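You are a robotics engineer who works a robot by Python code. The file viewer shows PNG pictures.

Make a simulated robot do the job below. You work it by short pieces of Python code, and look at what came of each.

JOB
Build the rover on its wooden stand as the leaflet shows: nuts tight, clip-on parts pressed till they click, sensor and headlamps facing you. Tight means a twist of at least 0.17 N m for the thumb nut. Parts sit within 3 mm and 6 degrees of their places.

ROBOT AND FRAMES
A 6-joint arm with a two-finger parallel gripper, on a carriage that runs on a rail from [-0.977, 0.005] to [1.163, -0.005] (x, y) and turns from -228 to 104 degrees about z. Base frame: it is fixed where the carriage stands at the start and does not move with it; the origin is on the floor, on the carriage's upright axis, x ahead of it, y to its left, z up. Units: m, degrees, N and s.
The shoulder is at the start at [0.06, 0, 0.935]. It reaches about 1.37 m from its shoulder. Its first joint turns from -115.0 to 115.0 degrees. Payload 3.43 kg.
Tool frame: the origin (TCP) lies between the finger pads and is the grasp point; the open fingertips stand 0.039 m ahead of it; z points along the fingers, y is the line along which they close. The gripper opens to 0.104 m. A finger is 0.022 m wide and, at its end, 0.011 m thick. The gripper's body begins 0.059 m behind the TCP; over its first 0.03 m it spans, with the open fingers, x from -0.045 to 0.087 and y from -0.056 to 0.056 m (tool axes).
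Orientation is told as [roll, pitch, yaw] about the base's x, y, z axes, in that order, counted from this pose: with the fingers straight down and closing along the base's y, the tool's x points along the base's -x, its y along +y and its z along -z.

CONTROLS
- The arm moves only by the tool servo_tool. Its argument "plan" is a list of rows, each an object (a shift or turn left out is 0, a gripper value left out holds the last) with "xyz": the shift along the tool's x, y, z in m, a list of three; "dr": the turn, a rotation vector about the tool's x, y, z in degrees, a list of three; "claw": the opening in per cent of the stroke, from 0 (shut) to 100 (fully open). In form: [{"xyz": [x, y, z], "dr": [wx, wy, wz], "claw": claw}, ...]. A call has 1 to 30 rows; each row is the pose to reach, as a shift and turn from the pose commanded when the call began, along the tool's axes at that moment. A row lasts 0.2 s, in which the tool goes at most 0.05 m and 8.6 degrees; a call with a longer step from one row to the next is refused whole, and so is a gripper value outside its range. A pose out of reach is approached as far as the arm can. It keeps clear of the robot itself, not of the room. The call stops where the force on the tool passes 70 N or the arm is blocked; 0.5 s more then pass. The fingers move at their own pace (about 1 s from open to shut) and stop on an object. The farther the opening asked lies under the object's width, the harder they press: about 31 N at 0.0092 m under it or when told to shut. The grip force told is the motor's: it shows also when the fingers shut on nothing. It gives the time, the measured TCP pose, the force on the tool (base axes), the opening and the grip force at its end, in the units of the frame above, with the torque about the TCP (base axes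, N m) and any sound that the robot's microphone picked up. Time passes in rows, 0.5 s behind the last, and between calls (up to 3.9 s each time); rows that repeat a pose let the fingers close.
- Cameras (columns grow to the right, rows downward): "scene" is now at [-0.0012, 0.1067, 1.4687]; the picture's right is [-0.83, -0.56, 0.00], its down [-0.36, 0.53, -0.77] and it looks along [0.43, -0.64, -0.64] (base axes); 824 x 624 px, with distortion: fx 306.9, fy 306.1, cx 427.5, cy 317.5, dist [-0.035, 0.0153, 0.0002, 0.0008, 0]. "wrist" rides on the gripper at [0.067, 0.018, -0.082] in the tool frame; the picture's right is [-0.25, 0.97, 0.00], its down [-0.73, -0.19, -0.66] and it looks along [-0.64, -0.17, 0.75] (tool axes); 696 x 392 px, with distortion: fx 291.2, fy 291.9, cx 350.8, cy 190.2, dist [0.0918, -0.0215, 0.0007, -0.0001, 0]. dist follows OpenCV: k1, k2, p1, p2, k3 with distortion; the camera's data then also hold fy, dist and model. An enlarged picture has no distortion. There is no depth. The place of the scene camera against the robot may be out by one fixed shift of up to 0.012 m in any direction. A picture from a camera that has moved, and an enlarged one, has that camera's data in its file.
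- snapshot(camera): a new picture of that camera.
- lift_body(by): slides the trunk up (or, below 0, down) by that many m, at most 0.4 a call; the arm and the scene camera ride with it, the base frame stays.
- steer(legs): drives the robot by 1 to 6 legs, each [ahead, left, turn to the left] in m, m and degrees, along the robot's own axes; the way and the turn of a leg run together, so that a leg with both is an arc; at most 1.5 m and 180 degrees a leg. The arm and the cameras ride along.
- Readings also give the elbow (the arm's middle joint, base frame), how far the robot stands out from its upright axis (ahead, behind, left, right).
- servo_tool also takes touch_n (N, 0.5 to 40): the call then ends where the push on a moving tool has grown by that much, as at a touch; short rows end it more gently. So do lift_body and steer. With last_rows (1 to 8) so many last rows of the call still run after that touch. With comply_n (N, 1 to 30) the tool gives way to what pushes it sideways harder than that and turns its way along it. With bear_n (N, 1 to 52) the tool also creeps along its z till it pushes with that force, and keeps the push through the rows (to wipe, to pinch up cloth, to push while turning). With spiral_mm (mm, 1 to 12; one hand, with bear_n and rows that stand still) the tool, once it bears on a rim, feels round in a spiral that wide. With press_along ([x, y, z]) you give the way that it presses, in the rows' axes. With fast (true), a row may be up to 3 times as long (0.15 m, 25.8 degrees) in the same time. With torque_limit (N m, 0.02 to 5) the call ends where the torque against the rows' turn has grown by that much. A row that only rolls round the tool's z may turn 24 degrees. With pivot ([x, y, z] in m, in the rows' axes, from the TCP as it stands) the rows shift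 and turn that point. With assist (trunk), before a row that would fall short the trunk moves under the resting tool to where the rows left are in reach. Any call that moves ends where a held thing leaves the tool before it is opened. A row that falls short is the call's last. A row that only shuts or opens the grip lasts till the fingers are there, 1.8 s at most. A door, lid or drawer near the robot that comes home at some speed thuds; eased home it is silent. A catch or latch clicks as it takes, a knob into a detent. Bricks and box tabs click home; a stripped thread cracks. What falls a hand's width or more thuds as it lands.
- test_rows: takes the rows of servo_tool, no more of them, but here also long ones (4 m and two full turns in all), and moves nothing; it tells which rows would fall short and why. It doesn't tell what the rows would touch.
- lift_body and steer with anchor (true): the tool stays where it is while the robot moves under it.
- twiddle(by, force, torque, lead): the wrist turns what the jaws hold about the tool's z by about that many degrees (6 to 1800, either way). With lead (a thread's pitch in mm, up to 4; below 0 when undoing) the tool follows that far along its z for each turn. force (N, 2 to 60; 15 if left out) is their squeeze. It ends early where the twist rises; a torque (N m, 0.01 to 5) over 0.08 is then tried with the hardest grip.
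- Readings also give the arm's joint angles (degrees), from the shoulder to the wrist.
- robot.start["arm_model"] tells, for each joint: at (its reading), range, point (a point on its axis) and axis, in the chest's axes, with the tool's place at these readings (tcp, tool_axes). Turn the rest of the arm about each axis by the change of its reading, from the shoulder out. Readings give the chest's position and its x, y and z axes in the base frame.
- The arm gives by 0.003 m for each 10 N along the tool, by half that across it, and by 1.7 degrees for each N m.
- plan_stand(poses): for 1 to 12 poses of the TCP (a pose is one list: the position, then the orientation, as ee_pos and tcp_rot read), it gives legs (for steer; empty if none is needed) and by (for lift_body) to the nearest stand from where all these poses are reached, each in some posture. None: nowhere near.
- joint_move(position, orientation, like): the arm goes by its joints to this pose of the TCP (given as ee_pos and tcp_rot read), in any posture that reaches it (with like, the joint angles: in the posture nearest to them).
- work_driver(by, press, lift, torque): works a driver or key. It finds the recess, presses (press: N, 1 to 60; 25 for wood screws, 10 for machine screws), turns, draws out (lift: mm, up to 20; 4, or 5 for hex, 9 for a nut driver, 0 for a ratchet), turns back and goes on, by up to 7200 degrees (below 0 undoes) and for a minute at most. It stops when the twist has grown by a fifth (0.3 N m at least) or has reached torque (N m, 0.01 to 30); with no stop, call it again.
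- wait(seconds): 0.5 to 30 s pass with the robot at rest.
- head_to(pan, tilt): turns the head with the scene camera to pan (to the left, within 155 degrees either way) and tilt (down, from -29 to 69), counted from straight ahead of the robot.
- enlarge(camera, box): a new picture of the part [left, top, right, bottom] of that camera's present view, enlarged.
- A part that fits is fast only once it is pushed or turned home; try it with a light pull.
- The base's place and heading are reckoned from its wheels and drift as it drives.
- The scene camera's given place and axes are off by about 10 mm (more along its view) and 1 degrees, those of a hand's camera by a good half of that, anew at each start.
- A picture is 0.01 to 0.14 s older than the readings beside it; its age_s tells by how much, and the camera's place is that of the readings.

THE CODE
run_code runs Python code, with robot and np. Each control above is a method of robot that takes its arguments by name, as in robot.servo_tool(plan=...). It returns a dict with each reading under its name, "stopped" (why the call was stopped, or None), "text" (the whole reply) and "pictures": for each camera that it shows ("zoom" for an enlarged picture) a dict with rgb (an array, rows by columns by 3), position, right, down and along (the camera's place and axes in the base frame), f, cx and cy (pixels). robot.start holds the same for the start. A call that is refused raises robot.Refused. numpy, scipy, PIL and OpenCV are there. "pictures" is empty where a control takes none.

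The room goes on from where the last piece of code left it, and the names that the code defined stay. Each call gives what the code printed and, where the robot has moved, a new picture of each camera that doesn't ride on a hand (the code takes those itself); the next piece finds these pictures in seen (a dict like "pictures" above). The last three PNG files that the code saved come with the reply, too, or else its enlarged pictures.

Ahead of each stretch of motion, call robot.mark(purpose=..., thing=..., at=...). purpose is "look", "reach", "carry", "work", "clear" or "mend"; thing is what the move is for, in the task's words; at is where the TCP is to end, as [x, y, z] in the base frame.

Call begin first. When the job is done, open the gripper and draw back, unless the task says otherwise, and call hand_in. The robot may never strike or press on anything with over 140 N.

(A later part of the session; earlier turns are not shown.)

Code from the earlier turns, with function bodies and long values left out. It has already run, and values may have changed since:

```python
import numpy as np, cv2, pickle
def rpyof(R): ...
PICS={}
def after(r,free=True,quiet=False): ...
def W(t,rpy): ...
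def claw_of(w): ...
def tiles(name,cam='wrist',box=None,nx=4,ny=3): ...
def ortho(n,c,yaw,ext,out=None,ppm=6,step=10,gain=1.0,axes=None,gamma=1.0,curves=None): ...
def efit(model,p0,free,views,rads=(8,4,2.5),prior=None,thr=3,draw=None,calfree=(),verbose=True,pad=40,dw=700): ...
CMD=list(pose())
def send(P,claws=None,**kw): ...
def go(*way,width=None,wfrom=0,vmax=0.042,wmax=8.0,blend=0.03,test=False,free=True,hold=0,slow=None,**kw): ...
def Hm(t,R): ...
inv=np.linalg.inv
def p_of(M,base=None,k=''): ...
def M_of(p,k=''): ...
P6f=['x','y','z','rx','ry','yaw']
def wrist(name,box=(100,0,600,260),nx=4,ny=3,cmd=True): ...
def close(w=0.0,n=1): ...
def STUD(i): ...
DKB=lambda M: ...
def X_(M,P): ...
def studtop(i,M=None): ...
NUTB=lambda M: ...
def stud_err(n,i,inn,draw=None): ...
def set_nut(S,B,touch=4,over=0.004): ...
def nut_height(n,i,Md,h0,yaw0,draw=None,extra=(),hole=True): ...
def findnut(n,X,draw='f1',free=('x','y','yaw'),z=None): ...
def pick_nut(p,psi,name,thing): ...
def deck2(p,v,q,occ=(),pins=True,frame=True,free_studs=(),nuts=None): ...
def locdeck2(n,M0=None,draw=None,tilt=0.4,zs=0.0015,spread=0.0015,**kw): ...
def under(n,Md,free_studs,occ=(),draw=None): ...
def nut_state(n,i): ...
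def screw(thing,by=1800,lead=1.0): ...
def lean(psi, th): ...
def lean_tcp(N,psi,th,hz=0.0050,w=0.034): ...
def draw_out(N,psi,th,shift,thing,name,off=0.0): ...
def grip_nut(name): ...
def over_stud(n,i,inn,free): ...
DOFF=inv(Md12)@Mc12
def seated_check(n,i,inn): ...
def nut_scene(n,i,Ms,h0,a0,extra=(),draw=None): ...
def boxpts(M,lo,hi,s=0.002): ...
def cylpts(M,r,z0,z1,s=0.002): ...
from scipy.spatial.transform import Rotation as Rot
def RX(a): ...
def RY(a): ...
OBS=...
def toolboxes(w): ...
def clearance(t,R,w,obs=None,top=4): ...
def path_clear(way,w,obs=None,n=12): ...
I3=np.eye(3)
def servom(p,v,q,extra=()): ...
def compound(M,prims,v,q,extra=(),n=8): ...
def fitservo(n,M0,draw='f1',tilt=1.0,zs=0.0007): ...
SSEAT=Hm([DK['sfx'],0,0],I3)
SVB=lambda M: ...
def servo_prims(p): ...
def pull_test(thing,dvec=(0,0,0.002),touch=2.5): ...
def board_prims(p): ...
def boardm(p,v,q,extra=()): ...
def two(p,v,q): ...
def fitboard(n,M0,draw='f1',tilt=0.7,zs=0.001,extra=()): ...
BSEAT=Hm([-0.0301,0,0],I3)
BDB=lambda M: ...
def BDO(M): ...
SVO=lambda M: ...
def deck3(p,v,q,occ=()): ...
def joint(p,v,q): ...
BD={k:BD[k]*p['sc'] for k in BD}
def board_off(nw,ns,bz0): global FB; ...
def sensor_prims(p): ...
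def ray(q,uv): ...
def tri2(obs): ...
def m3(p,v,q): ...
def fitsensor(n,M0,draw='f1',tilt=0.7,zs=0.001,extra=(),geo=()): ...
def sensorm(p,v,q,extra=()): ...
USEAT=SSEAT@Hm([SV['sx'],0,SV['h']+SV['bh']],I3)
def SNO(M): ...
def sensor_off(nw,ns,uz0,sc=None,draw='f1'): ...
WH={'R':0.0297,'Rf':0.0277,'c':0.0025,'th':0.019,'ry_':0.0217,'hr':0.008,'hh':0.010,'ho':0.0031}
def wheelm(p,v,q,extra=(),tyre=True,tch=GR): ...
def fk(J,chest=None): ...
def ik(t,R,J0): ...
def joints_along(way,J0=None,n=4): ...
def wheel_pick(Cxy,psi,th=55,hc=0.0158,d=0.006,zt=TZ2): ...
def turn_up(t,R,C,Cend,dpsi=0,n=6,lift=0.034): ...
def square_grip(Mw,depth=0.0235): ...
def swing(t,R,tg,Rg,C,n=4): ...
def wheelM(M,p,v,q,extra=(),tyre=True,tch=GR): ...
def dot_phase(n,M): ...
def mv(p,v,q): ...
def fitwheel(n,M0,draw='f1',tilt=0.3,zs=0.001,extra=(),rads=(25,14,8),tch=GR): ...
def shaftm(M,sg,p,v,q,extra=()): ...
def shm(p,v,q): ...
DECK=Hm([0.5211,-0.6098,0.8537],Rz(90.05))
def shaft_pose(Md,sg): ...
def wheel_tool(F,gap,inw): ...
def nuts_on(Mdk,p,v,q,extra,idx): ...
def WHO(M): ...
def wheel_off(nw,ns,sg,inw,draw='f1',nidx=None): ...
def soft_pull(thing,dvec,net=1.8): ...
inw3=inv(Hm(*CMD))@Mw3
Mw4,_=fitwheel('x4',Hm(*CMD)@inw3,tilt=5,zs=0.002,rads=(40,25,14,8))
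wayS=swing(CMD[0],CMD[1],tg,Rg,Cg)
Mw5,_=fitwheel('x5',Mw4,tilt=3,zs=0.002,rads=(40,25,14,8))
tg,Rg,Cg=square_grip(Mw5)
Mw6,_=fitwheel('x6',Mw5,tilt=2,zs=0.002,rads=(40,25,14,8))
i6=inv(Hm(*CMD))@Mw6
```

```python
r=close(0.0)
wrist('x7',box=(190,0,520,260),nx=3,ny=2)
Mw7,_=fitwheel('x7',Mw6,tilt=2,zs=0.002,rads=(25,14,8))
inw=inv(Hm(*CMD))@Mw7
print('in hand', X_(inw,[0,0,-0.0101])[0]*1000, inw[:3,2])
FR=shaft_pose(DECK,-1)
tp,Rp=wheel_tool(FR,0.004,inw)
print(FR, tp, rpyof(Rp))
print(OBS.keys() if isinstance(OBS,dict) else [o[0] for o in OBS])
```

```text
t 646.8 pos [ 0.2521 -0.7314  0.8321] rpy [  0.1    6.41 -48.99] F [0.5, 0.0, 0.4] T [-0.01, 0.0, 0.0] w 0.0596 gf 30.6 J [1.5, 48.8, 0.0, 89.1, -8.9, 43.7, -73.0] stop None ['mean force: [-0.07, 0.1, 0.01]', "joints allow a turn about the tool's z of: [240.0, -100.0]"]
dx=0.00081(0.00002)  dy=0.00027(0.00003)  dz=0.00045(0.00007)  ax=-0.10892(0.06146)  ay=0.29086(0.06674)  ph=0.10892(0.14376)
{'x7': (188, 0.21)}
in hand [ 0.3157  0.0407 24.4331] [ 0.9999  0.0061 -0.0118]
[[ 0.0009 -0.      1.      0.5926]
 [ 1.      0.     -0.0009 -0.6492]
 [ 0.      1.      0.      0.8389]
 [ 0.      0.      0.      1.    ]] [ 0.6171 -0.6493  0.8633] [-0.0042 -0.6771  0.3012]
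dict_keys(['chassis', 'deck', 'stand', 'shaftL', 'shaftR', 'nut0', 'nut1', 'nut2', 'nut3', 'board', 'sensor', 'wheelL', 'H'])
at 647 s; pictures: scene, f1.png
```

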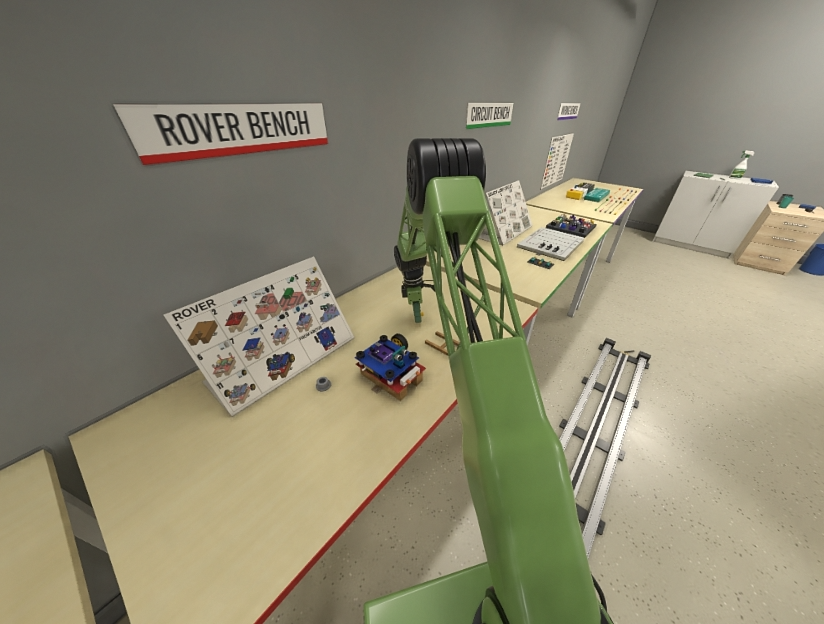

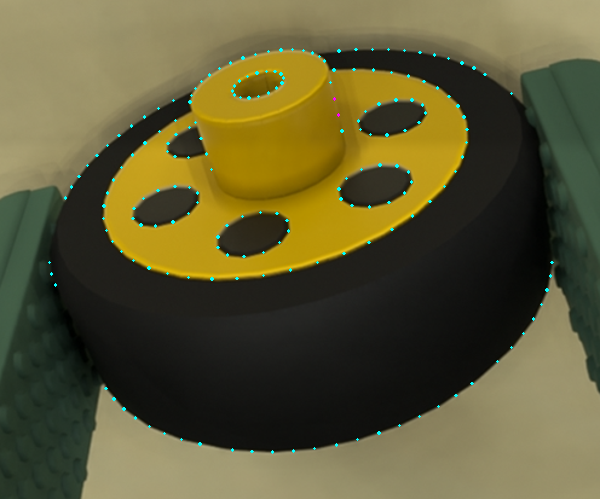

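```python
from scipy.spatial.transform import Slerp
def wheel_clear(way,inw,n=15):
    P=[tuple(CMD)]+list(way); out=[]
    for (t0,R0),(t1,R1) in zip(P[:-1],P[1:]):
        sl=Slerp([0,1],Rot.from_matrix([R0,R1])); w=[]
        for s in np.linspace(0.05,1,n):
            M=Hm(t0+(t1-t0)*s,sl(s).as_matrix())@inw
            for k,Pt in OBS.items():
                Q=(Pt-M[:3,3])@M[:3,:3]; rr=np.hypot(Q[:,0],Q[:,1])
                d1=np.hypot(np.maximum(rr-0.030,0),np.maximum(np.maximum(Q[:,2],-0.0205-Q[:,2]),0))
                d2=np.hypot(np.maximum(rr-0.008,0),np.maximum(np.maximum(Q[:,2]-0.0103,-Q[:,2]),0))
                w.append((round(float(min(d1.min(),d2.min())*1000),1),k))
        out.append(min(w))
    return out
t0_,R0_=CMD[0].copy(),CMD[1].copy()
sl=Slerp([0,1],Rot.from_matrix([R0_,Rp]))
Rs=lambda s:sl(s).as_matrix()
wayC=[W(t0_+[0.004,0.001,0.035],Rs(0.03)),W([0.38,-0.725,0.94],Rs(0.4)),W([0.53,-0.705,0.955],Rs(0.8)),W([0.630,-0.656,0.945],Rp),W(tp+[0.012,0,0.012],Rp),W(tp+[0.005,0,0.0005],Rp),W(tp,Rp)]
print(path_clear(wayC,0.06)); print(wheel_clear(wayC,inw)); joints_along(wayC)
try: go(*wayC,blend=0.02,test=True)
except Exception as e: print('E',e)
```

```text
[(53.3, 'H', 'finger+1'), (54.5, 'wheelL', 'finger+1'), (43.2, 'board', 'finger+1'), (46.5, 'board', 'finger+1'), (28.7, 'sensor', 'body'), (20.5, 'sensor', 'body'), (20.3, 'sensor', 'body')]
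[(62.2, 'H'), (59.4, 'wheelL'), (30.1, 'nut2'), (25.9, 'board'), (16.0, 'shaftR'), (9.0, 'shaftR'), (4.0, 'shaftR')]
[ 0.256 -0.73   0.866] [  1.  46.   0.  89.  -8.  46. -75.] 0.0
[ 0.38  -0.725  0.94 ] [ -5.  37.   0.  99.  -5.  44. -89.] 0.0
[ 0.53  -0.705  0.955] [ -13.   31.    0.  111.   -1.   39. -103.] 0.0
[ 0.63  -0.656  0.945] [ -19.   27.    0.  121.    1.   32. -109.] 0.0
[ 0.629 -0.649  0.875] [ -19.   32.    0.  125.    2.   23. -110.] 0.0
[ 0.622 -0.649  0.864] [ -18.   33.    0.  125.    2.   22. -110.] 0.0
[ 0.617 -0.649  0.863] [ -18.   33.    0.  125.    2.   22. -111.] 0.0
14 every row is in reach
at 647 s; pictures: scene
```

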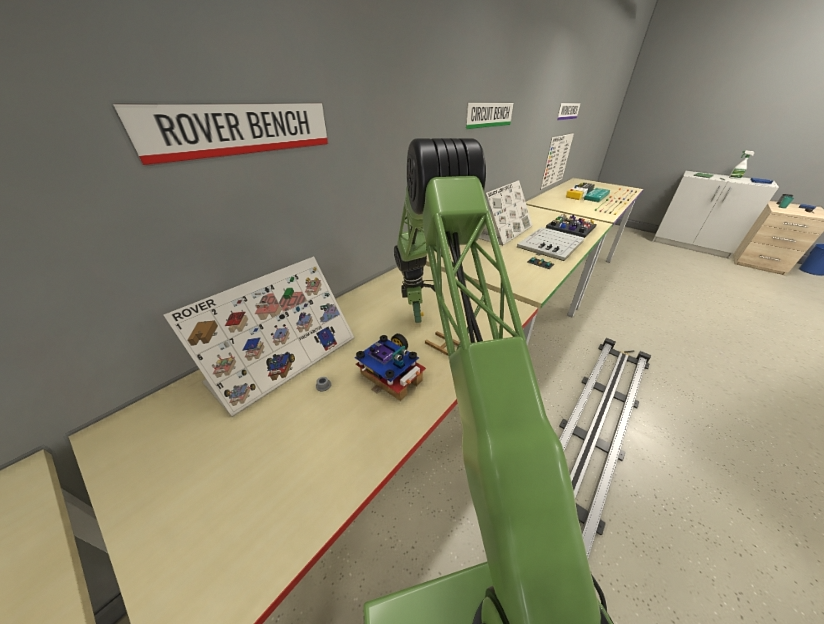

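```python
tp6=tp+np.array([0.002,0,0])
wayC=wayC[:4]+[W(tp+[0.013,0,0.008],Rp),W(tp6,Rp)]
robot.mark(purpose='carry',thing='second wheel',at=[float(v) for v in tp6])
r=go(*wayC,blend=0.015,vmax=0.036)
wrist('y1',box=(0,0,696,300),nx=5,ny=3)
P=robot.snapshot(camera='scene')['pictures']['scene']
tiles('y1s','scene',box=(340,322,428,402),nx=1,ny=1)
from PIL import Image
im=Image.fromarray(PICS['y1']['rgb']); print(im.size); im.resize((1400,int(1400*im.size[1]/im.size[0]))).save('a1.png')
Image.fromarray(PICS['y1s']['rgb']).save('a2.png')
```

```text
t 650.5 pos [ 0.6189 -0.6506  0.8625] rpy [ 0.06 -0.73  0.16] F [0.1, -0.1, 0.1] T [-0.02, 0.0, -0.01] w 0.0596 gf 30.7 J [-17.9, 33.3, 0.0, 124.5, 1.8, 22.5, -110.9] stop None ["joints allow a turn about the tool's z of: [280.0, -60.0]"]
   meas-cmd mm [-0.23 -1.32 -0.77] deg [ 0.07 -0.05 -0.14]
(2522, 1143)
at 650 s; pictures: scene, a1.png, a2.png
```

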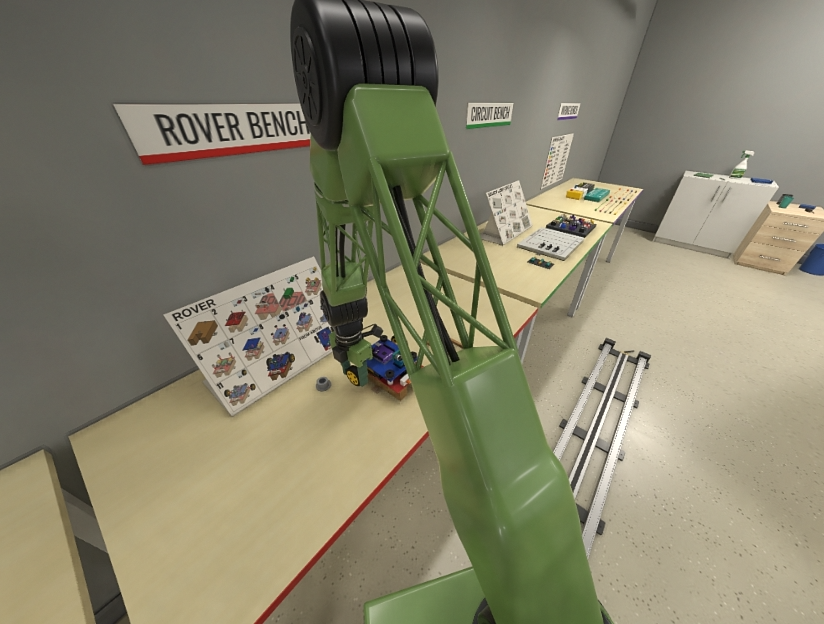

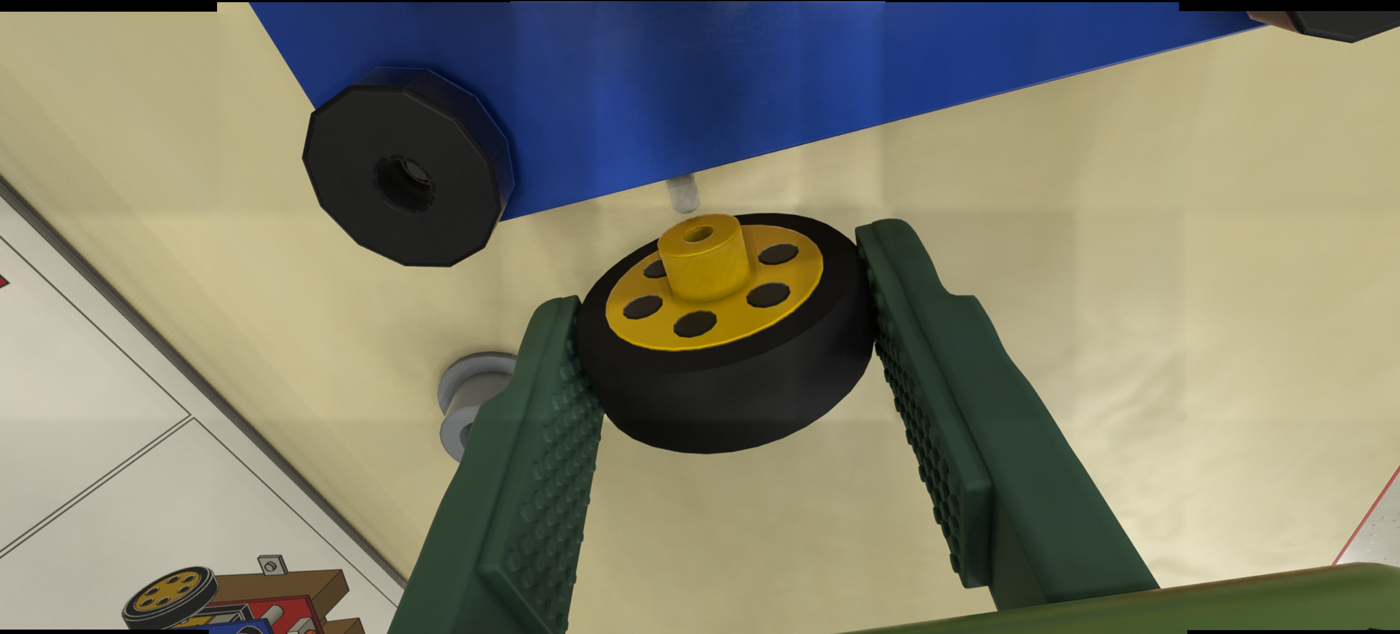

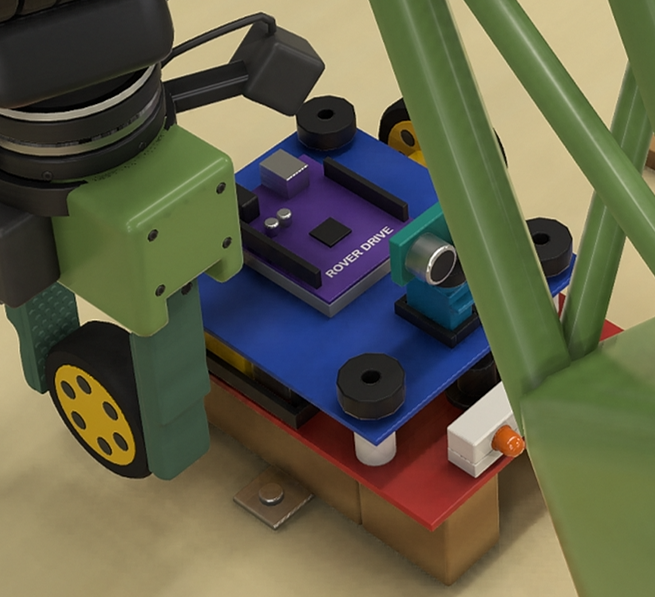

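```python
for i in range(4): print(i, X_(DECK@DOFF@STUD(i),[0,0,0.039])[0])
e,Mwl,F,p=wheel_off('y1','y1s',-1,inw)
hub=X_(Mwl,[0,0,WH['hh']])[0]
print(hub, F[:3,3])
ortho('y1',hub,0,(-14,14,-10,10),ppm=35,step=1,out='a1.png')
```

```text
0 [ 0.4746 -0.5646  0.8668]
1 [ 0.5682 -0.5644  0.8668]
2 [ 0.4748 -0.6811  0.8668]
3 [ 0.5684 -0.6809  0.8668]
wx=0.52164(0.00004)  wy=-0.61024(0.00012)  wz=0.85485(0.00013)  wrx=0.20187(0.07196)  wry=-0.24756(0.14289)  wyaw=90.06222(0.05044)  sx=0.51930(0.00010)  sy=-0.60981(0.00011)  sz=0.85332(0.00013)  srx=-0.03278(0.05377)  sry=-0.28413(0.05679)  syaw=89.57587(0.05999)  qx=0.00039(0.00004)  qy=-0.00061(0.00007)  qz=-0.00056(0.00004)  ax=-0.12967(0.08344)  ay=-0.11676(0.09019)  ph=0.10392(0.28114)  nuth=0.01274(0.00006)  ny0=-4.23346(2.73253)  ny1=7.47075(1.11042)  ny2=22.00000(2.80000)  ny3=13.86757(0.73434)
{'y1': (247, 0.33), 'y1s': (254, 0.19)}
hub - shaft tip, base axes mm [ 5.4404  0.3903 -0.6554]  axle error deg [0.0001 0.1745 0.0031]
  wheel in hand [ 0.2822  0.0825 24.3693]
[ 0.5986 -0.6492  0.8389] [ 0.5931 -0.6496  0.8396]
at 650 s; pictures: f1.png, a1.png.png
```

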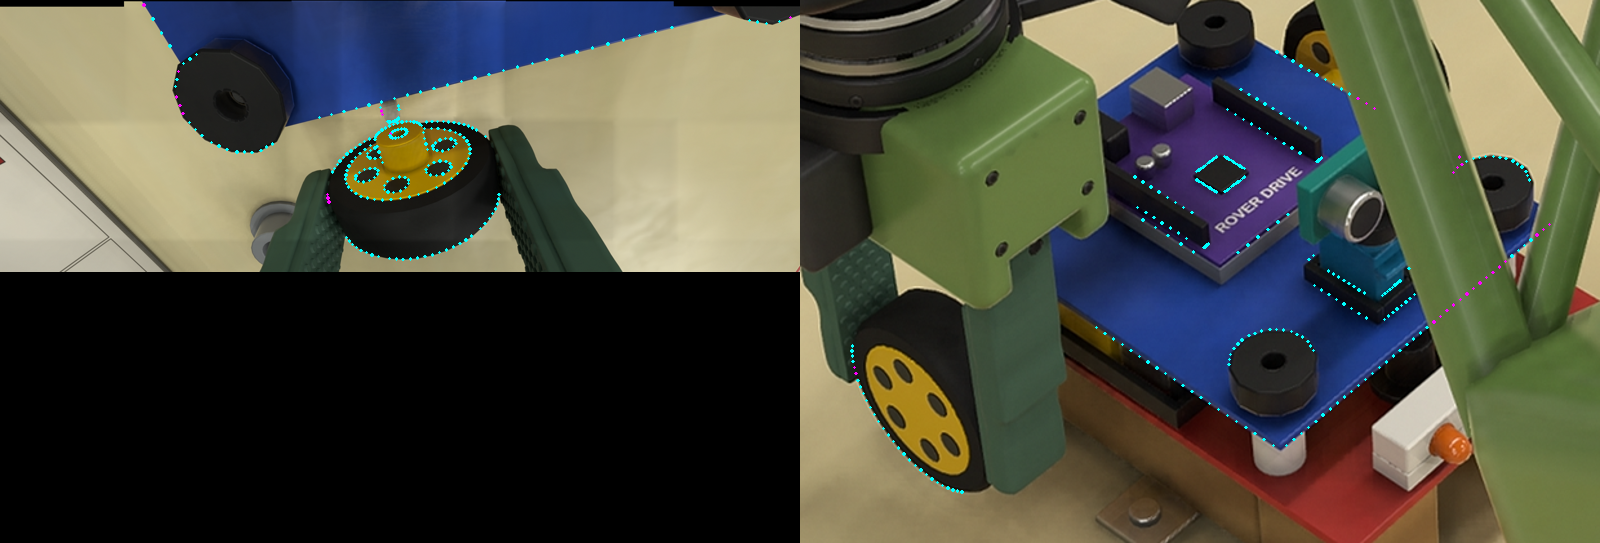

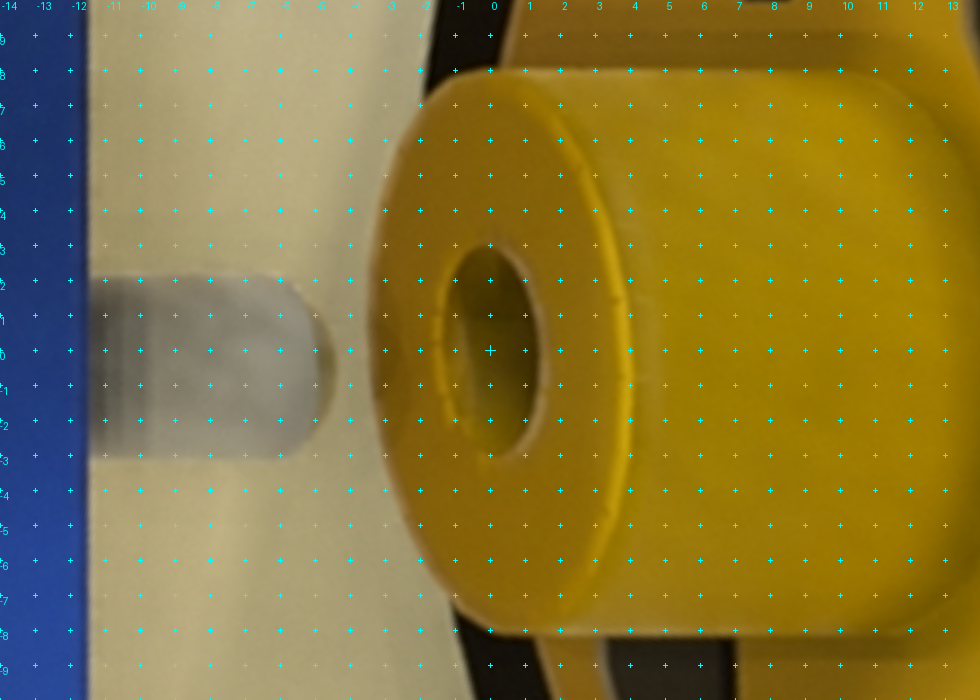

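```python
n=-F[:3,2]; t,R=CMD[0].copy(),CMD[1].copy()
gap=-(e@n); d=-(e-n*(e@n)); d[1]=-0.00042
t_tip=t+d+n*gap
print(n,gap,d,t_tip)
robot.mark(purpose='work',thing='second wheel',at=[float(v) for v in t_tip+n*0.012])
r=go(W(t+d+n*0.002,R),W(t_tip+n*0.016,R),vmax=0.0012,blend=0.0003,touch_n=8.5,free=False)
print(r['text'][-500:]); print('on shaft mm',(CMD[0]-t_tip)@n*1000)
wrist('y2',box=(0,0,696,300),nx=5,ny=3)
tiles('y2s','scene',box=(340,322,428,402),nx=1,ny=1)
im=Image.fromarray(PICS['y2']['rgb']); im.resize((1400,int(1400*im.size[1]/im.size[0]))).save('a1.png')
Image.fromarray(PICS['y2s']['rgb']).save('a2.png')
```

```text
[-1.      0.0006  0.0035] 0.005442461162239517 [ 0.     -0.0004  0.0006] [ 0.6136 -0.6497  0.8639]
t 654.6 pos [ 0.6029 -0.6505  0.8632] rpy [ 0.11 -0.99  0.15] F [2.0, 0.3, -2.2] T [0.02, -0.07, 0.01] w 0.0596 gf 31.0 J [-16.5, 33.5, 0.0, 123.8, 2.1, 23.2, -112.7] stop stopped in row 18: the force on the tool changed by as much as was asked; the commanded pose now lies on the row's line, as far along as the tool got ["joints allow a turn about the tool's z of: [280.0, -60.0]", 'heard: snap', "stopped in row 18: the force on the tool changed by as much as was asked; the commanded pose now lies on the row's line, as far along as the tool got"]
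   meas-cmd mm [ 5.28 -0.86 -0.79] deg [ 0.11 -0.31 -0.15]
   cmd now [ 0.6019 -0.6497  0.864 ]
 a turn about the tool's z of: [280.0, -60.0]
trunk travel left (down, up): [-0.55, 0.44]
robot x, y, heading: [0.8566, 0.0012, -126.8]
stands out: [1.345, 0.428, 0.509, 1.735]
chest position: [0.8569, -0.0037, 0.9342]
chest axes: [[-0.6023, -0.7982, 0.0], [0.7982, -0.6023, -0.0001], [0.0001, -0.0001, 1.0]]
head pan, tilt: [-15.0, 36.0]
heard: snap
stopped in row 18: the force on the tool changed by as much as was asked; the commanded pose now lies on the row's line, as far along as the tool got
on shaft mm 11.781142506751134
at 655 s; pictures: scene, a1.png, a2.png
```

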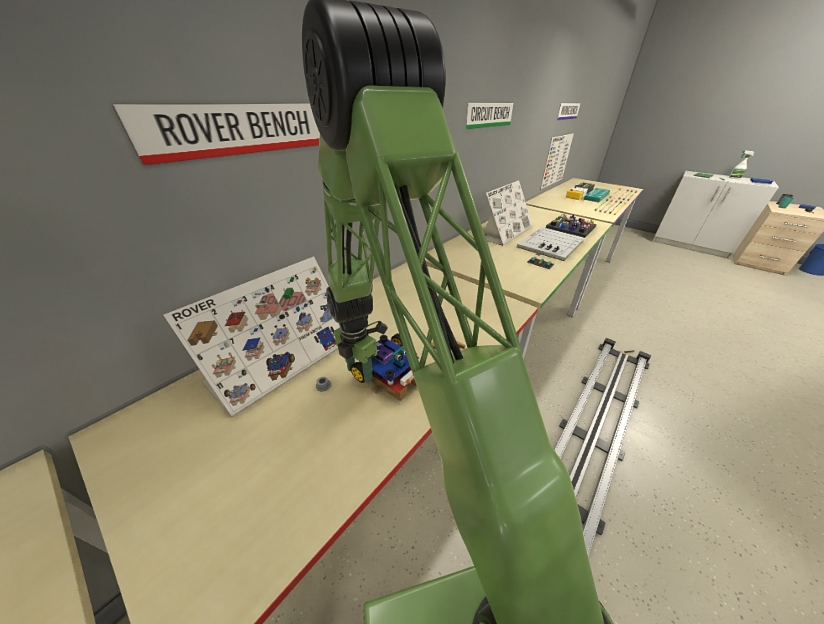

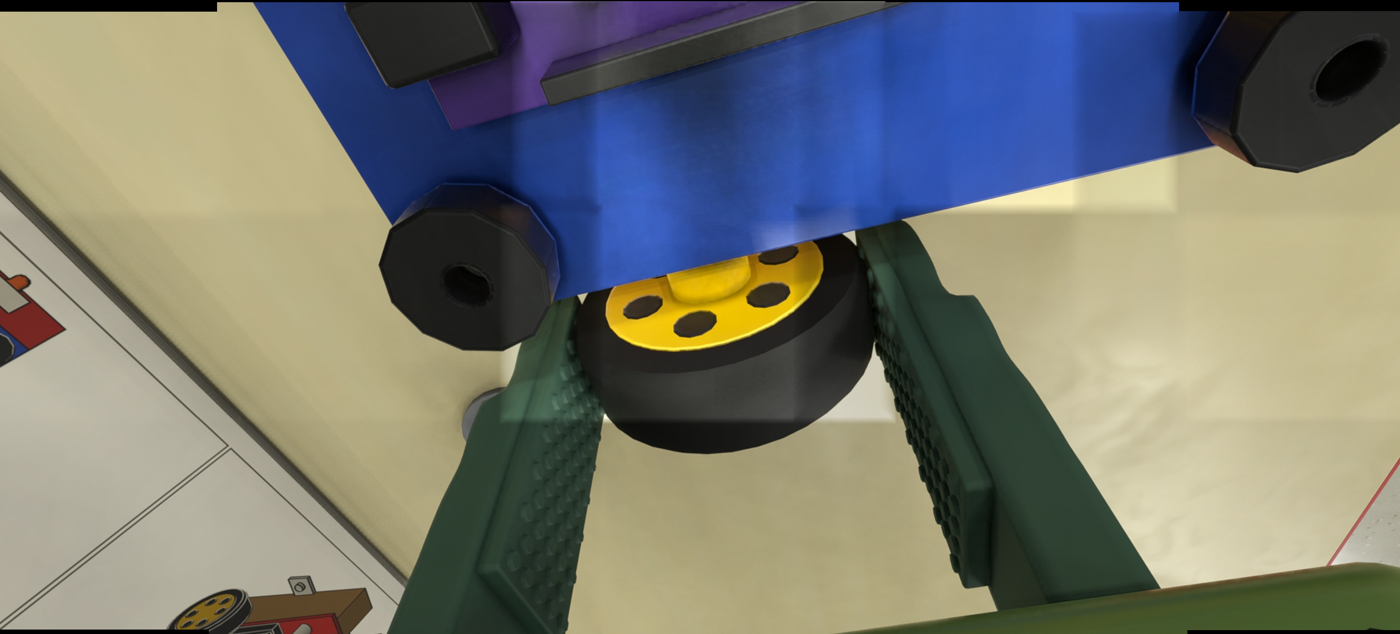

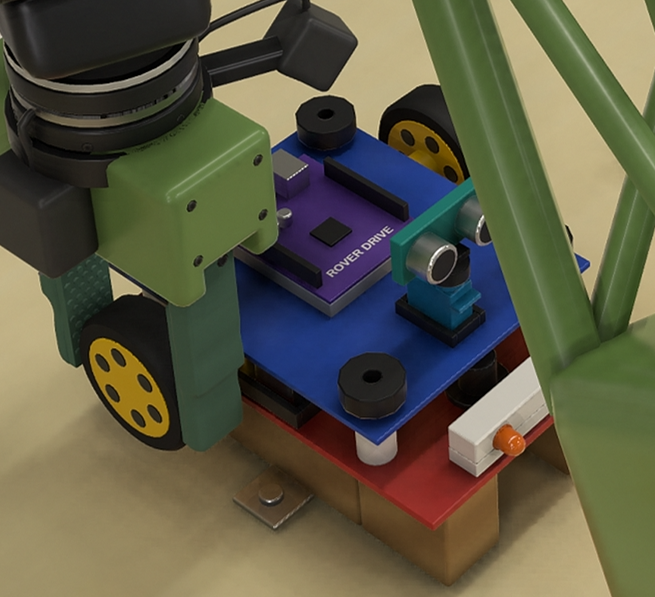

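```python
e2,Mwl2,F2,p2=wheel_off('y2','y2s',-1,inw)
Mdk2=M_of(p2,'w'); print('wheel face in deck frame mm',(inv(Mdk2)@Mwl2)[:3,3]*1000)
r=soft_pull('second wheel',-n*0.003)
print(r['text'][-300:])
```

```text
wx=0.52057(0.00003)  wy=-0.61081(0.00010)  wz=0.85442(0.00008)  wrx=0.23233(0.05165)  wry=-0.23762(0.09349)  wyaw=90.24847(0.05671)  sx=0.51897(0.00010)  sy=-0.60961(0.00011)  sz=0.85331(0.00013)  srx=-0.06394(0.05351)  sry=-0.28232(0.05744)  syaw=89.69344(0.06478)  qx=0.00073(0.00004)  qy=-0.00025(0.00007)  qz=0.00043(0.00005)  ax=-0.13556(0.13956)  ay=0.24975(0.11093)  ph=0.22368(0.20875)  nuth=0.01291(0.00005)  ny0=-3.81648(2.80010)  ny1=7.41886(0.77360)  ny2=22.00000(2.80000)  ny3=13.61895(1.16791)
{'y2': (174, 0.33), 'y2s': (244, 0.18)}
hub - shaft tip, base axes mm [-10.7891   0.324    0.5045]  axle error deg [ 0.0013 -0.0712  0.2751]
  wheel in hand [ 0.235   0.0543 24.4652]
wheel face in deck frame mm [-39.1574 -71.0317 -14.4018]
t 657.5 pos [ 0.6034 -0.651   0.8641] rpy [ 0.07 -0.75  0.27] F [-0.7, 0.5, 0.3] T [0.01, 0.05, 0.07] w 0.0596 gf 30.4 J [-16.7, 33.5, 0.0, 123.9, 1.6, 23.0, -112.0] stop stopped in row 12: the force on the tool changed by as much as was asked; the commanded pose now lies on the row's line, as far along as the tool got ["joints allow a turn about the tool's z of: [280.0, -60.0]", "stopped in row 12: the force on the tool changed by as much as was asked; the commanded pose now lies on the row's line, as far along as the tool got"]
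   meas-cmd mm [-1.44 -1.37  0.17] deg [ 0.08 -0.08 -0.03]
   cmd now [ 0.6038 -0.6497  0.864 ]
start push 2.007561655139018 pulled mm 1.951312091135254
chest position: [0.8569, -0.0037, 0.9342]
chest axes: [[-0.6022, -0.7983, 0.0], [0.7983, -0.6022, 0.0], [0.0, 0.0, 1.0]]
head pan, tilt: [-15.0, 36.0]
stopped in row 12: the force on the tool changed by as much as was asked; the commanded pose now lies on the row's line, as far along as the tool got
at 658 s; pictures: scene, f1.png
```

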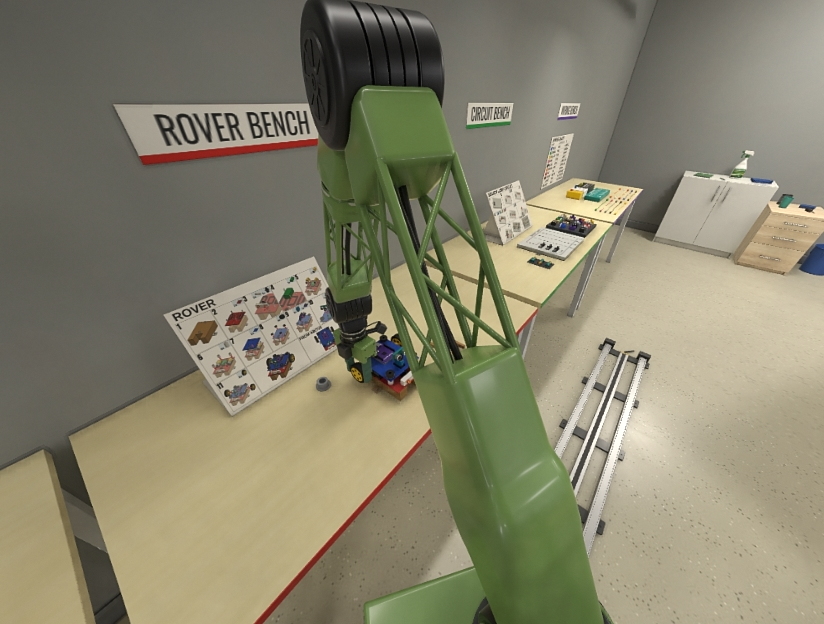

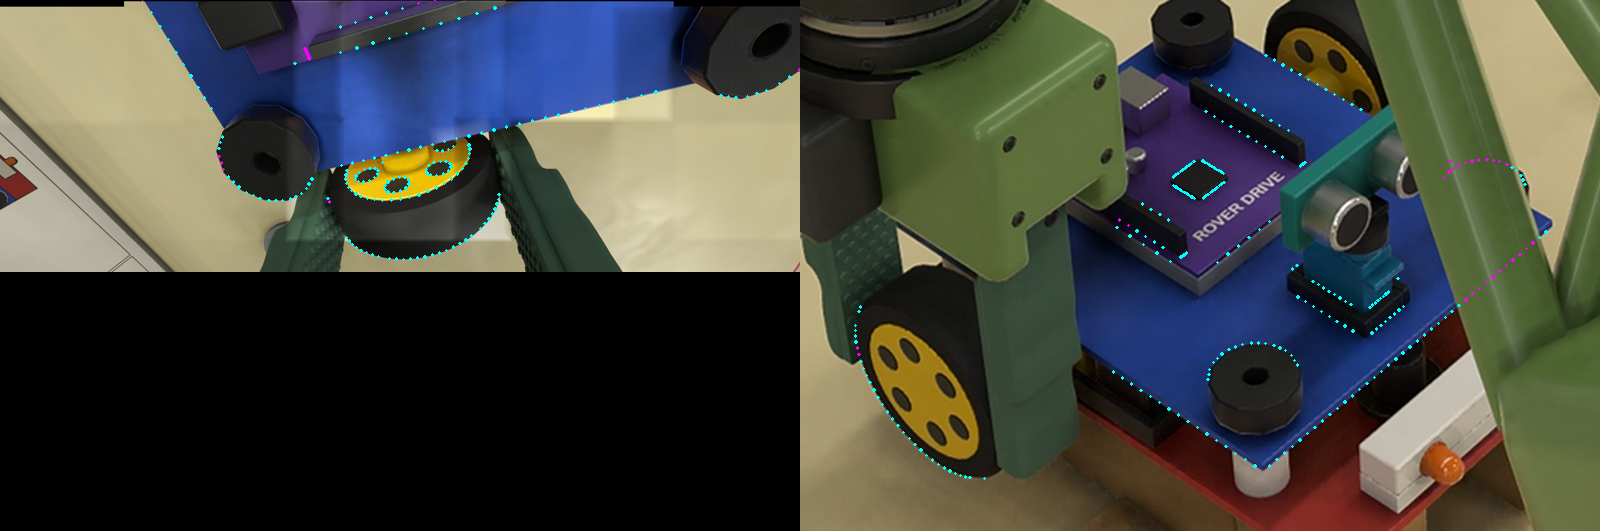

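```python
wrist('y3',box=(0,0,696,300),nx=5,ny=3)
tiles('y3s','scene',box=(340,322,428,402),nx=1,ny=1)
e3,Mwl3,F3,p3=wheel_off('y3','y3s',-1,inw)
Mdk3=M_of(p3,'w'); print('wheel face in deck frame mm',(inv(Mdk3)@Mwl3)[:3,3]*1000)
t,R=CMD[0].copy(),CMD[1].copy()
print(clearance(t,R,0.060),clearance(t,R,0.074))
```

```text
wx=0.52136(0.00003)  wy=-0.61043(0.00009)  wz=0.85433(0.00011)  wrx=0.07641(0.06607)  wry=-0.21729(0.09840)  wyaw=90.49479(0.05639)  sx=0.51937(0.00010)  sy=-0.60949(0.00011)  sz=0.85331(0.00013)  srx=-0.06335(0.05352)  sry=-0.28740(0.05758)  syaw=90.00693(0.06443)  qx=0.00005(0.00004)  qy=-0.00035(0.00007)  qz=-0.00059(0.00005)  ax=-0.18970(0.11813)  ay=0.48594(0.11405)  ph=0.14317(0.19832)  nuth=0.01289(0.00007)  ny0=-3.62628(2.80040)  ny1=7.51280(0.89541)  ny2=22.00000(2.80000)  ny3=13.71542(1.13581)
{'y3': (180, 0.35), 'y3s': (245, 0.18)}
hub - shaft tip, base axes mm [-9.8546 -0.351   0.3877]  axle error deg [ 0.002  -0.1925  0.4848]
  wheel in hand [ 0.2546  0.0726 24.4466]
wheel face in deck frame mm [-39.8325 -71.9631 -14.5072]
[(9.3, 'deck', 'finger+1'), (9.7, 'deck', 'finger-1'), (10.1, 'nut3', 'finger-1'), (11.3, 'deck', 'finger+1')] [(9.2, 'deck', 'finger+1'), (9.7, 'deck', 'finger-1'), (10.7, 'nut3', 'finger-1'), (11.3, 'deck', 'finger+1')]
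at 658 s; pictures: f1.png
```

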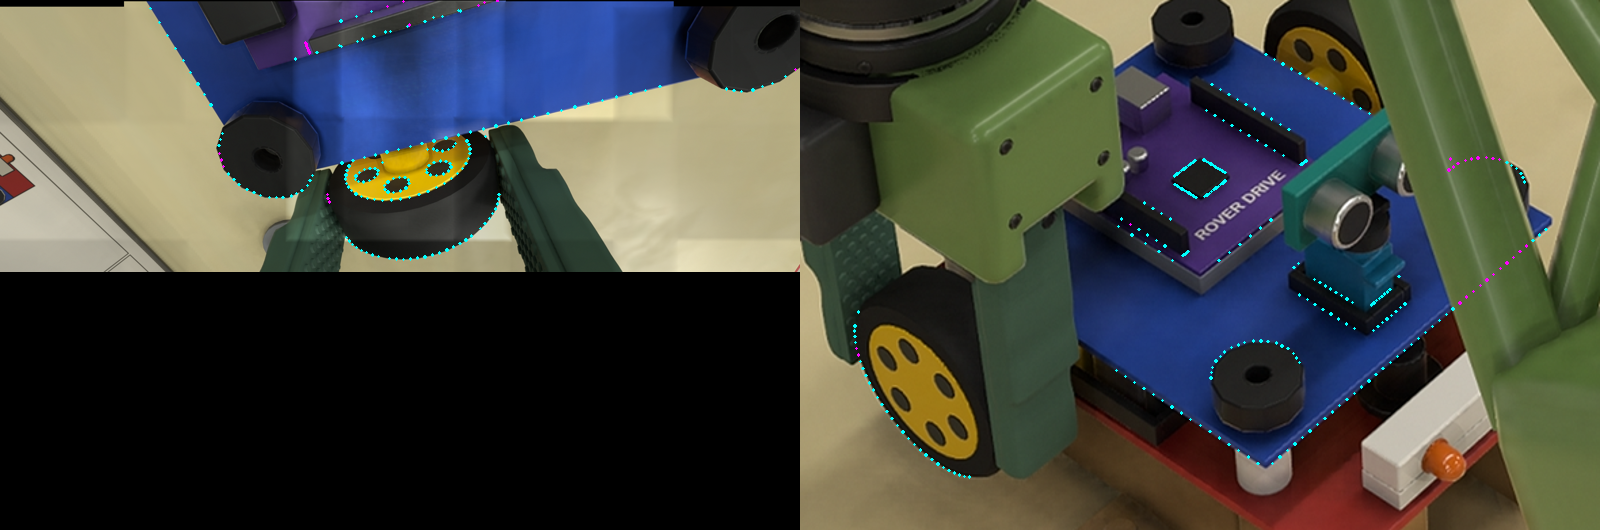

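```python
t,R=CMD[0].copy(),CMD[1].copy()
tend=np.array([0.37,-0.55,1.06])
wayR=[W(t+[0.004,0,0.03],R),W(t+[0.006,0,0.13],R),W(tend,R)]
print(path_clear(wayR,0.076)); joints_along(wayR)
robot.mark(purpose='clear',thing='second wheel',at=[float(v) for v in tend])
r=after(send([(t,R)],[claw_of(0.076)]),False)
print(r['text'][-200:])
r=go(*wayR,blend=0.03,vmax=0.036)
print(r['text'][-200:])
tiles('z1s','scene',box=(345,322,435,402),nx=2,ny=2)
wrist('z1',box=(200,60,520,330),nx=3,ny=3)
for nme,fn in (('z1s','a1.png'),('z1','a2.png')):
    im=Image.fromarray(PICS[nme]['rgb']); print(im.size)
    if im.size[0]>1400: im=im.resize((1400,int(1400*im.size[1]/im.size[0])))
    im.save(fn)
```

```text
[(9.7, 'deck', 'finger+1'), (17.5, 'nut3', 'finger-1'), (61.6, 'sensor', 'finger+1')]
[ 0.608 -0.65   0.894] [ -17.   31.    0.  123.    1.   26. -111.] 0.0
[ 0.61  -0.65   0.994] [ -17.   24.    0.  119.    1.   37. -111.] 0.0
[ 0.37 -0.55  1.06] [   5.   22.    0.  111.    1.   47. -133.] 0.0
t 658.1 pos [ 0.6042 -0.6499  0.8643] rpy [ 0.1  -0.71  0.28] F [0.3, 0.6, -0.4] T [0.01, -0.01, 0.0] w 0.0755 gf 0.1 J [-16.7, 33.4, 0.0, 123.8, 1.6, 23.1, -112.0] stop None ['mean force: [-0.4, -0.05, -0.38]', "joints allow a turn about the tool's z of: [280.0, -60.0]"]
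 -126.8]
stands out: [1.344, 0.428, 0.509, 1.735]
chest position: [0.8569, -0.0037, 0.9342]
chest axes: [[-0.6022, -0.7984, 0.0], [0.7984, -0.6022, 0.0], [0.0, 0.0, 1.0]]
head pan, tilt: [-15.0, 36.0]
t 660.9 pos [ 0.3697 -0.5522  1.0608] rpy [-0.07 -0.81  0.2 ] F [-0.2, -0.5, 1.2] T [-0.02, 0.0, -0.03] w 0.0755 gf 0.1 J [5.4, 22.6, 0.0, 110.3, 0.7, 47.7, -133.1] stop None ["joints allow a turn about the tool's z of: [300.0, -40.0]"]
   meas-cmd mm [-0.32 -2.23  0.75] deg [-0.07 -0.13 -0.11]

stands out: [1.344, 0.428, 0.509, 1.735]
chest position: [0.8569, -0.0037, 0.9342]
chest axes: [[-0.6022, -0.7984, -0.0001], [0.7984, -0.6022, 0.0], [0.0, -0.0001, 1.0]]
head pan, tilt: [-15.0, 36.0]
(1278, 1139)
(1319, 1118)
at 661 s; pictures: scene, a1.png, a2.png
```

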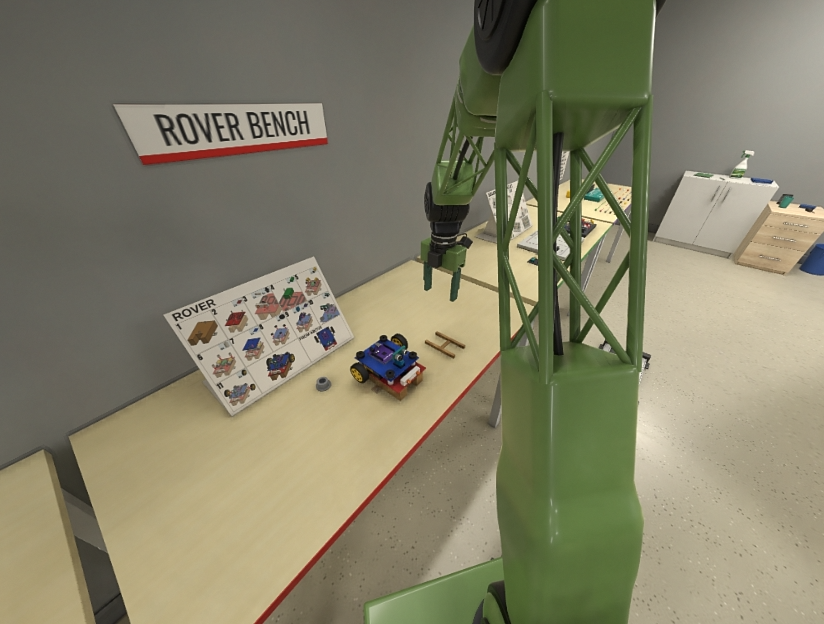

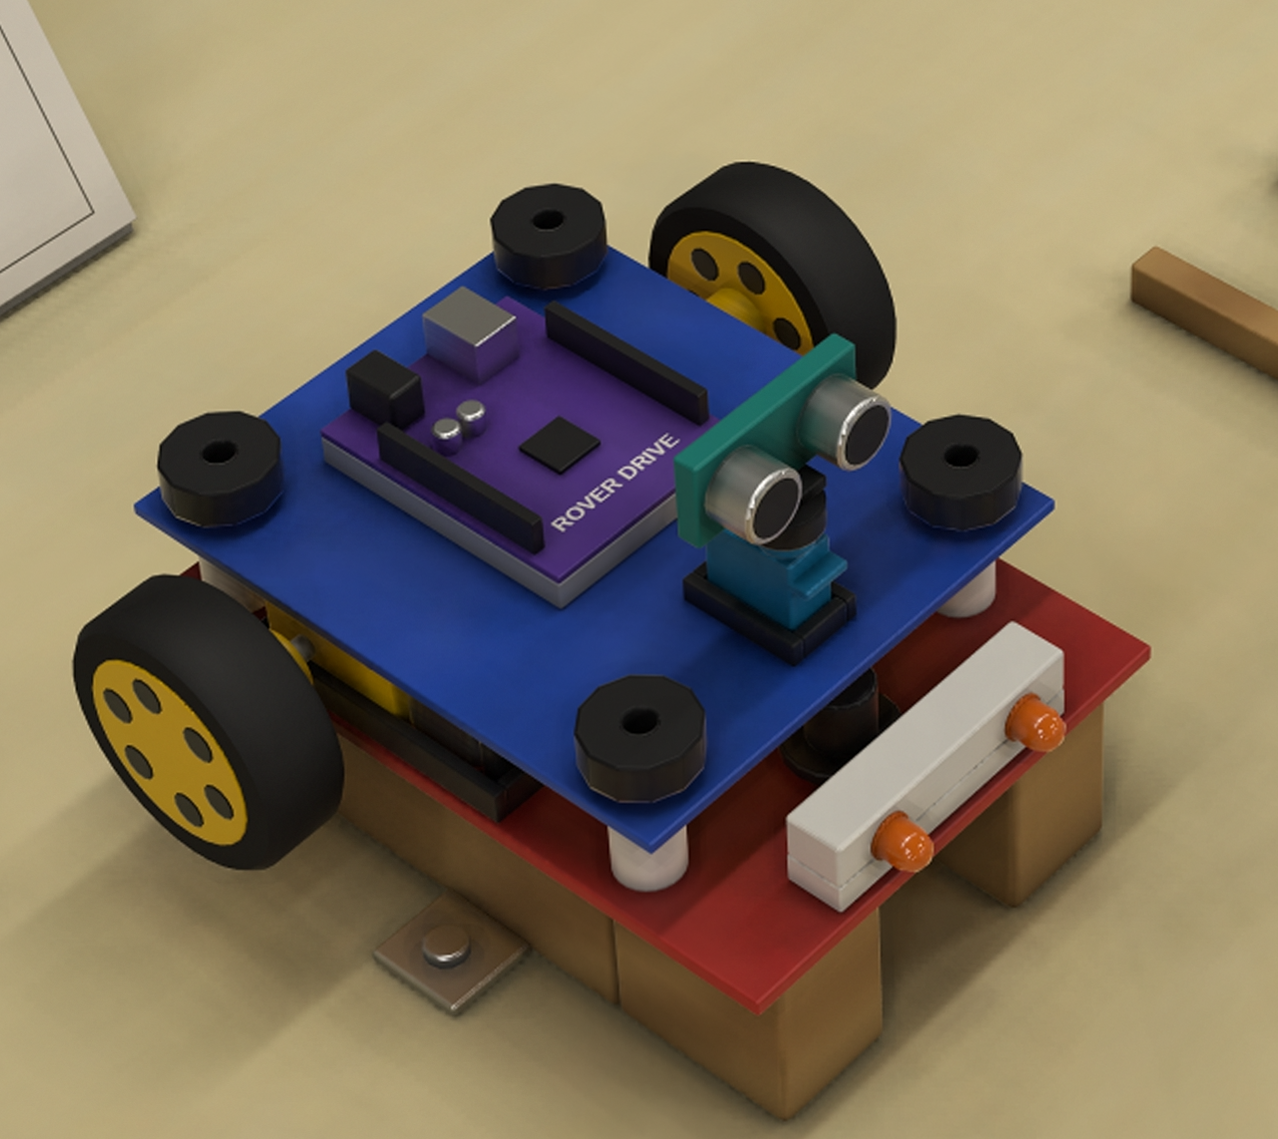

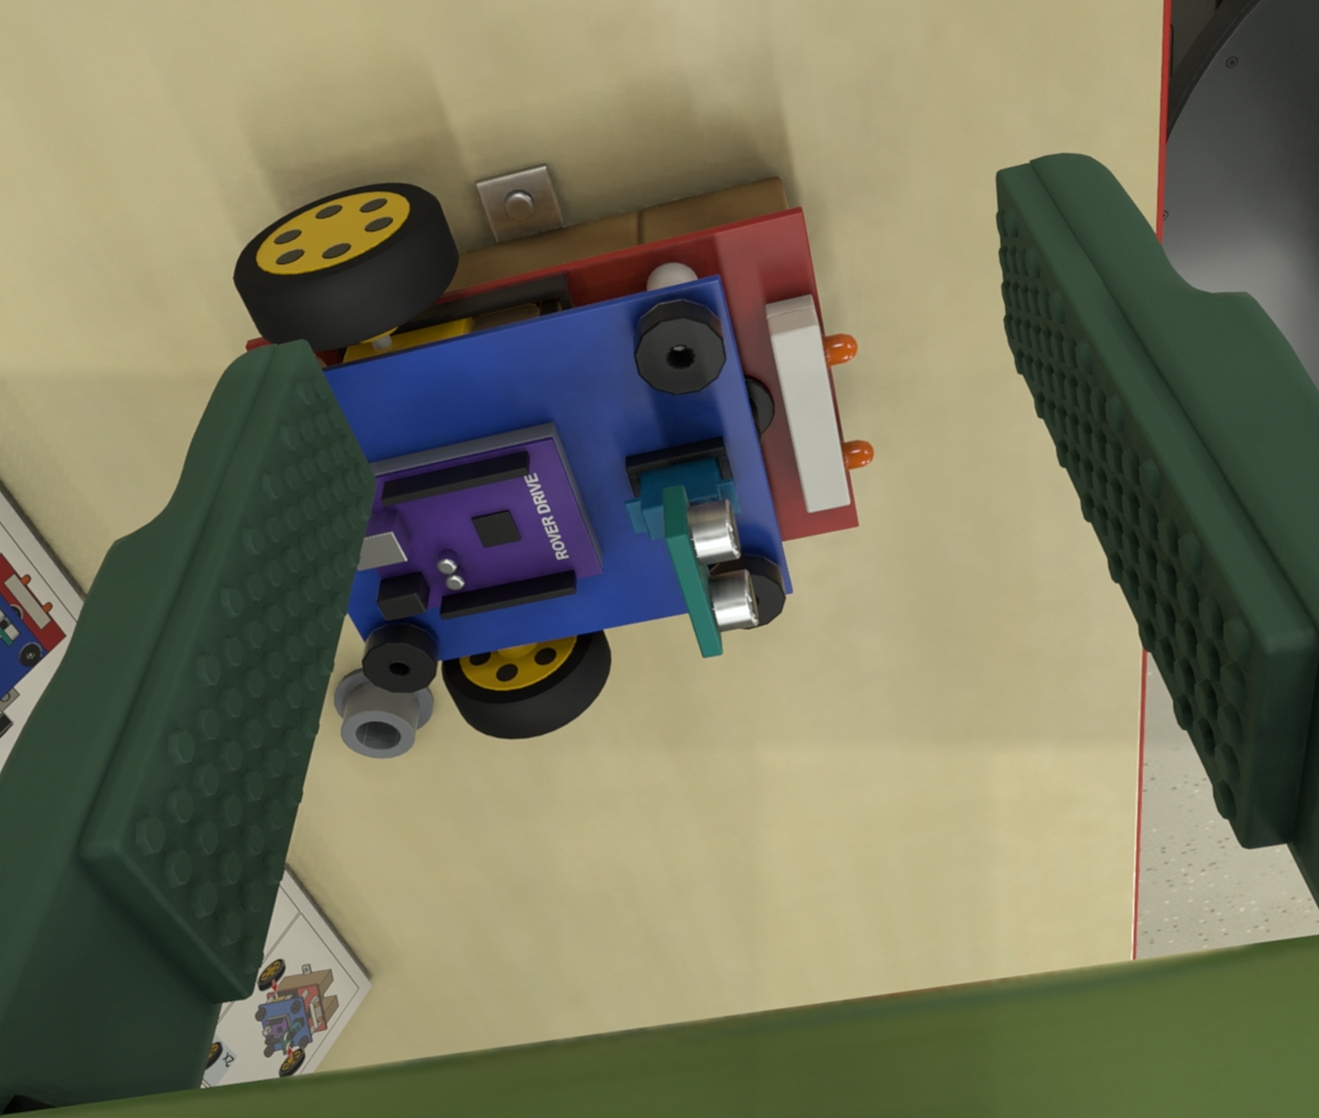

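```python
tiles('zl','scene',box=(160,252,360,420),nx=3,ny=3)
im=Image.fromarray(PICS['zl']['rgb']); print(im.size)
if im.size[0]>1600: im=im.resize((1600,int(1600*im.size[1]/im.size[0])),Image.LANCZOS)
im.save('a1.png')
tiles('zb','scene',box=(60,250,540,624),nx=2,ny=2)
im=Image.fromarray(PICS['zb']['rgb']); print(im.size)
if im.size[0]>1400: im=im.resize((1400,int(1400*im.size[1]/im.size[0])),Image.LANCZOS)
im.save('a2.png')
# both wheels against the deck, in the scene and wrist pictures together
Ms0=M_of(p3,'s')
def jmF(p,v,q):
    Mdk=M_of(p,'w' if v=='z1' else 's')
    Mb_=Mdk@BSEAT@Hm([-0.0003,0.0001,0],I3); Msv_=Mdk@SSEAT; Mu=Mdk@USEAT
    top=BDO(Mb_)+SVO(Msv_)+SNO(Mu); nb=[NUTB(Mdk@DOFF@STUD(i)@Hm([0,0,0.039],I3)) for i in range(4)]
    L=[]; wo=[]
    for k,sg in (('l',1),('r',-1)):
        Mwl=Mdk@Hm([p[k+'x'],sg*p[k+'y'],p[k+'z']],RX(90*sg)@RX(p[k+'ax'])@RY(p[k+'ay']))
        pp=dict(WH); L_=wheelM(Mwl,pp,v,q,top+nb+[DKB(Mdk)])
        L+=L_; wo+=WHO(Mwl)
    L+=deck2(p_of(Mdk),v,q,occ=top+wo,pins=False,frame=(v!='z1'))
    L+=boardm(p_of(Mb_,BD),v,q,SNO(Mu)+wo)
    return L
pf={}
for k in 'lr': pf.update({k+'x':-0.0395,k+'y':0.0715,k+'z':-0.0149,k+'ax':0,k+'ay':0})
for k,Mx in (('w',DECK),('s',Ms0)):
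    for kk,vv in p_of(Mx).items(): pf[k+kk]=vv
pr={'sz':(pf['sz'],0.0002),'srx':(-0.1,0.3),'sry':(-0.3,0.3),'wrx':(0,0.5),'wry':(0,0.5),'wz':(pf['wz'],0.002),'wx':(pf['wx'],0.004),'wy':(pf['wy'],0.004)}
for k in 'lr': pr.update({k+'x':(-0.0395,0.003),k+'y':(0.0715,0.003),k+'z':(-0.0149,0.003),k+'ax':(0,3),k+'ay':(0,3)})
try:
    pf=efit(jmF,pf,['wx','wy','wz','wyaw','sx','sy','syaw'],['z1','z1s'],rads=(16,10,6),prior={k:pr[k] for k in ('wx','wy','wz')},verbose=False)
    pf=efit(jmF,pf,[k+kk for k in 'ws' for kk in P6f]+[k+kk for k in 'lr' for kk in ('x','y','z','ax','ay')],['z1','z1s'],rads=(8,5,3),prior=pr,draw='f1',dw=800)
except Exception as ex:
    import traceback; traceback.print_exc()
```

```text
(2104, 1759)
(1574, 1230)
wx=0.52032(0.00014)  wy=-0.60851(0.00004)  wz=0.85297(0.00018)  wrx=0.54774(0.07314)  wry=0.29137(0.10928)  wyaw=90.22975(0.04430)  sx=0.51940(0.00010)  sy=-0.60957(0.00010)  sz=0.85298(0.00014)  srx=0.02241(0.04412)  sry=-0.39947(0.03002)  syaw=89.92924(0.03335)  lx=-0.03981(0.00007)  ly=0.07209(0.00006)  lz=-0.01527(0.00008)  lax=-1.74191(0.14928)  lay=0.16922(0.13078)  rx=-0.03989(0.00008)  ry=0.07206(0.00005)  rz=-0.01543(0.00009)  rax=1.45239(0.09756)  ray=0.08016(0.10046)
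{'z1': (338, 0.24), 'z1s': (422, 0.24)}
at 661 s; pictures: a1.png, a2.png, f1.png
```

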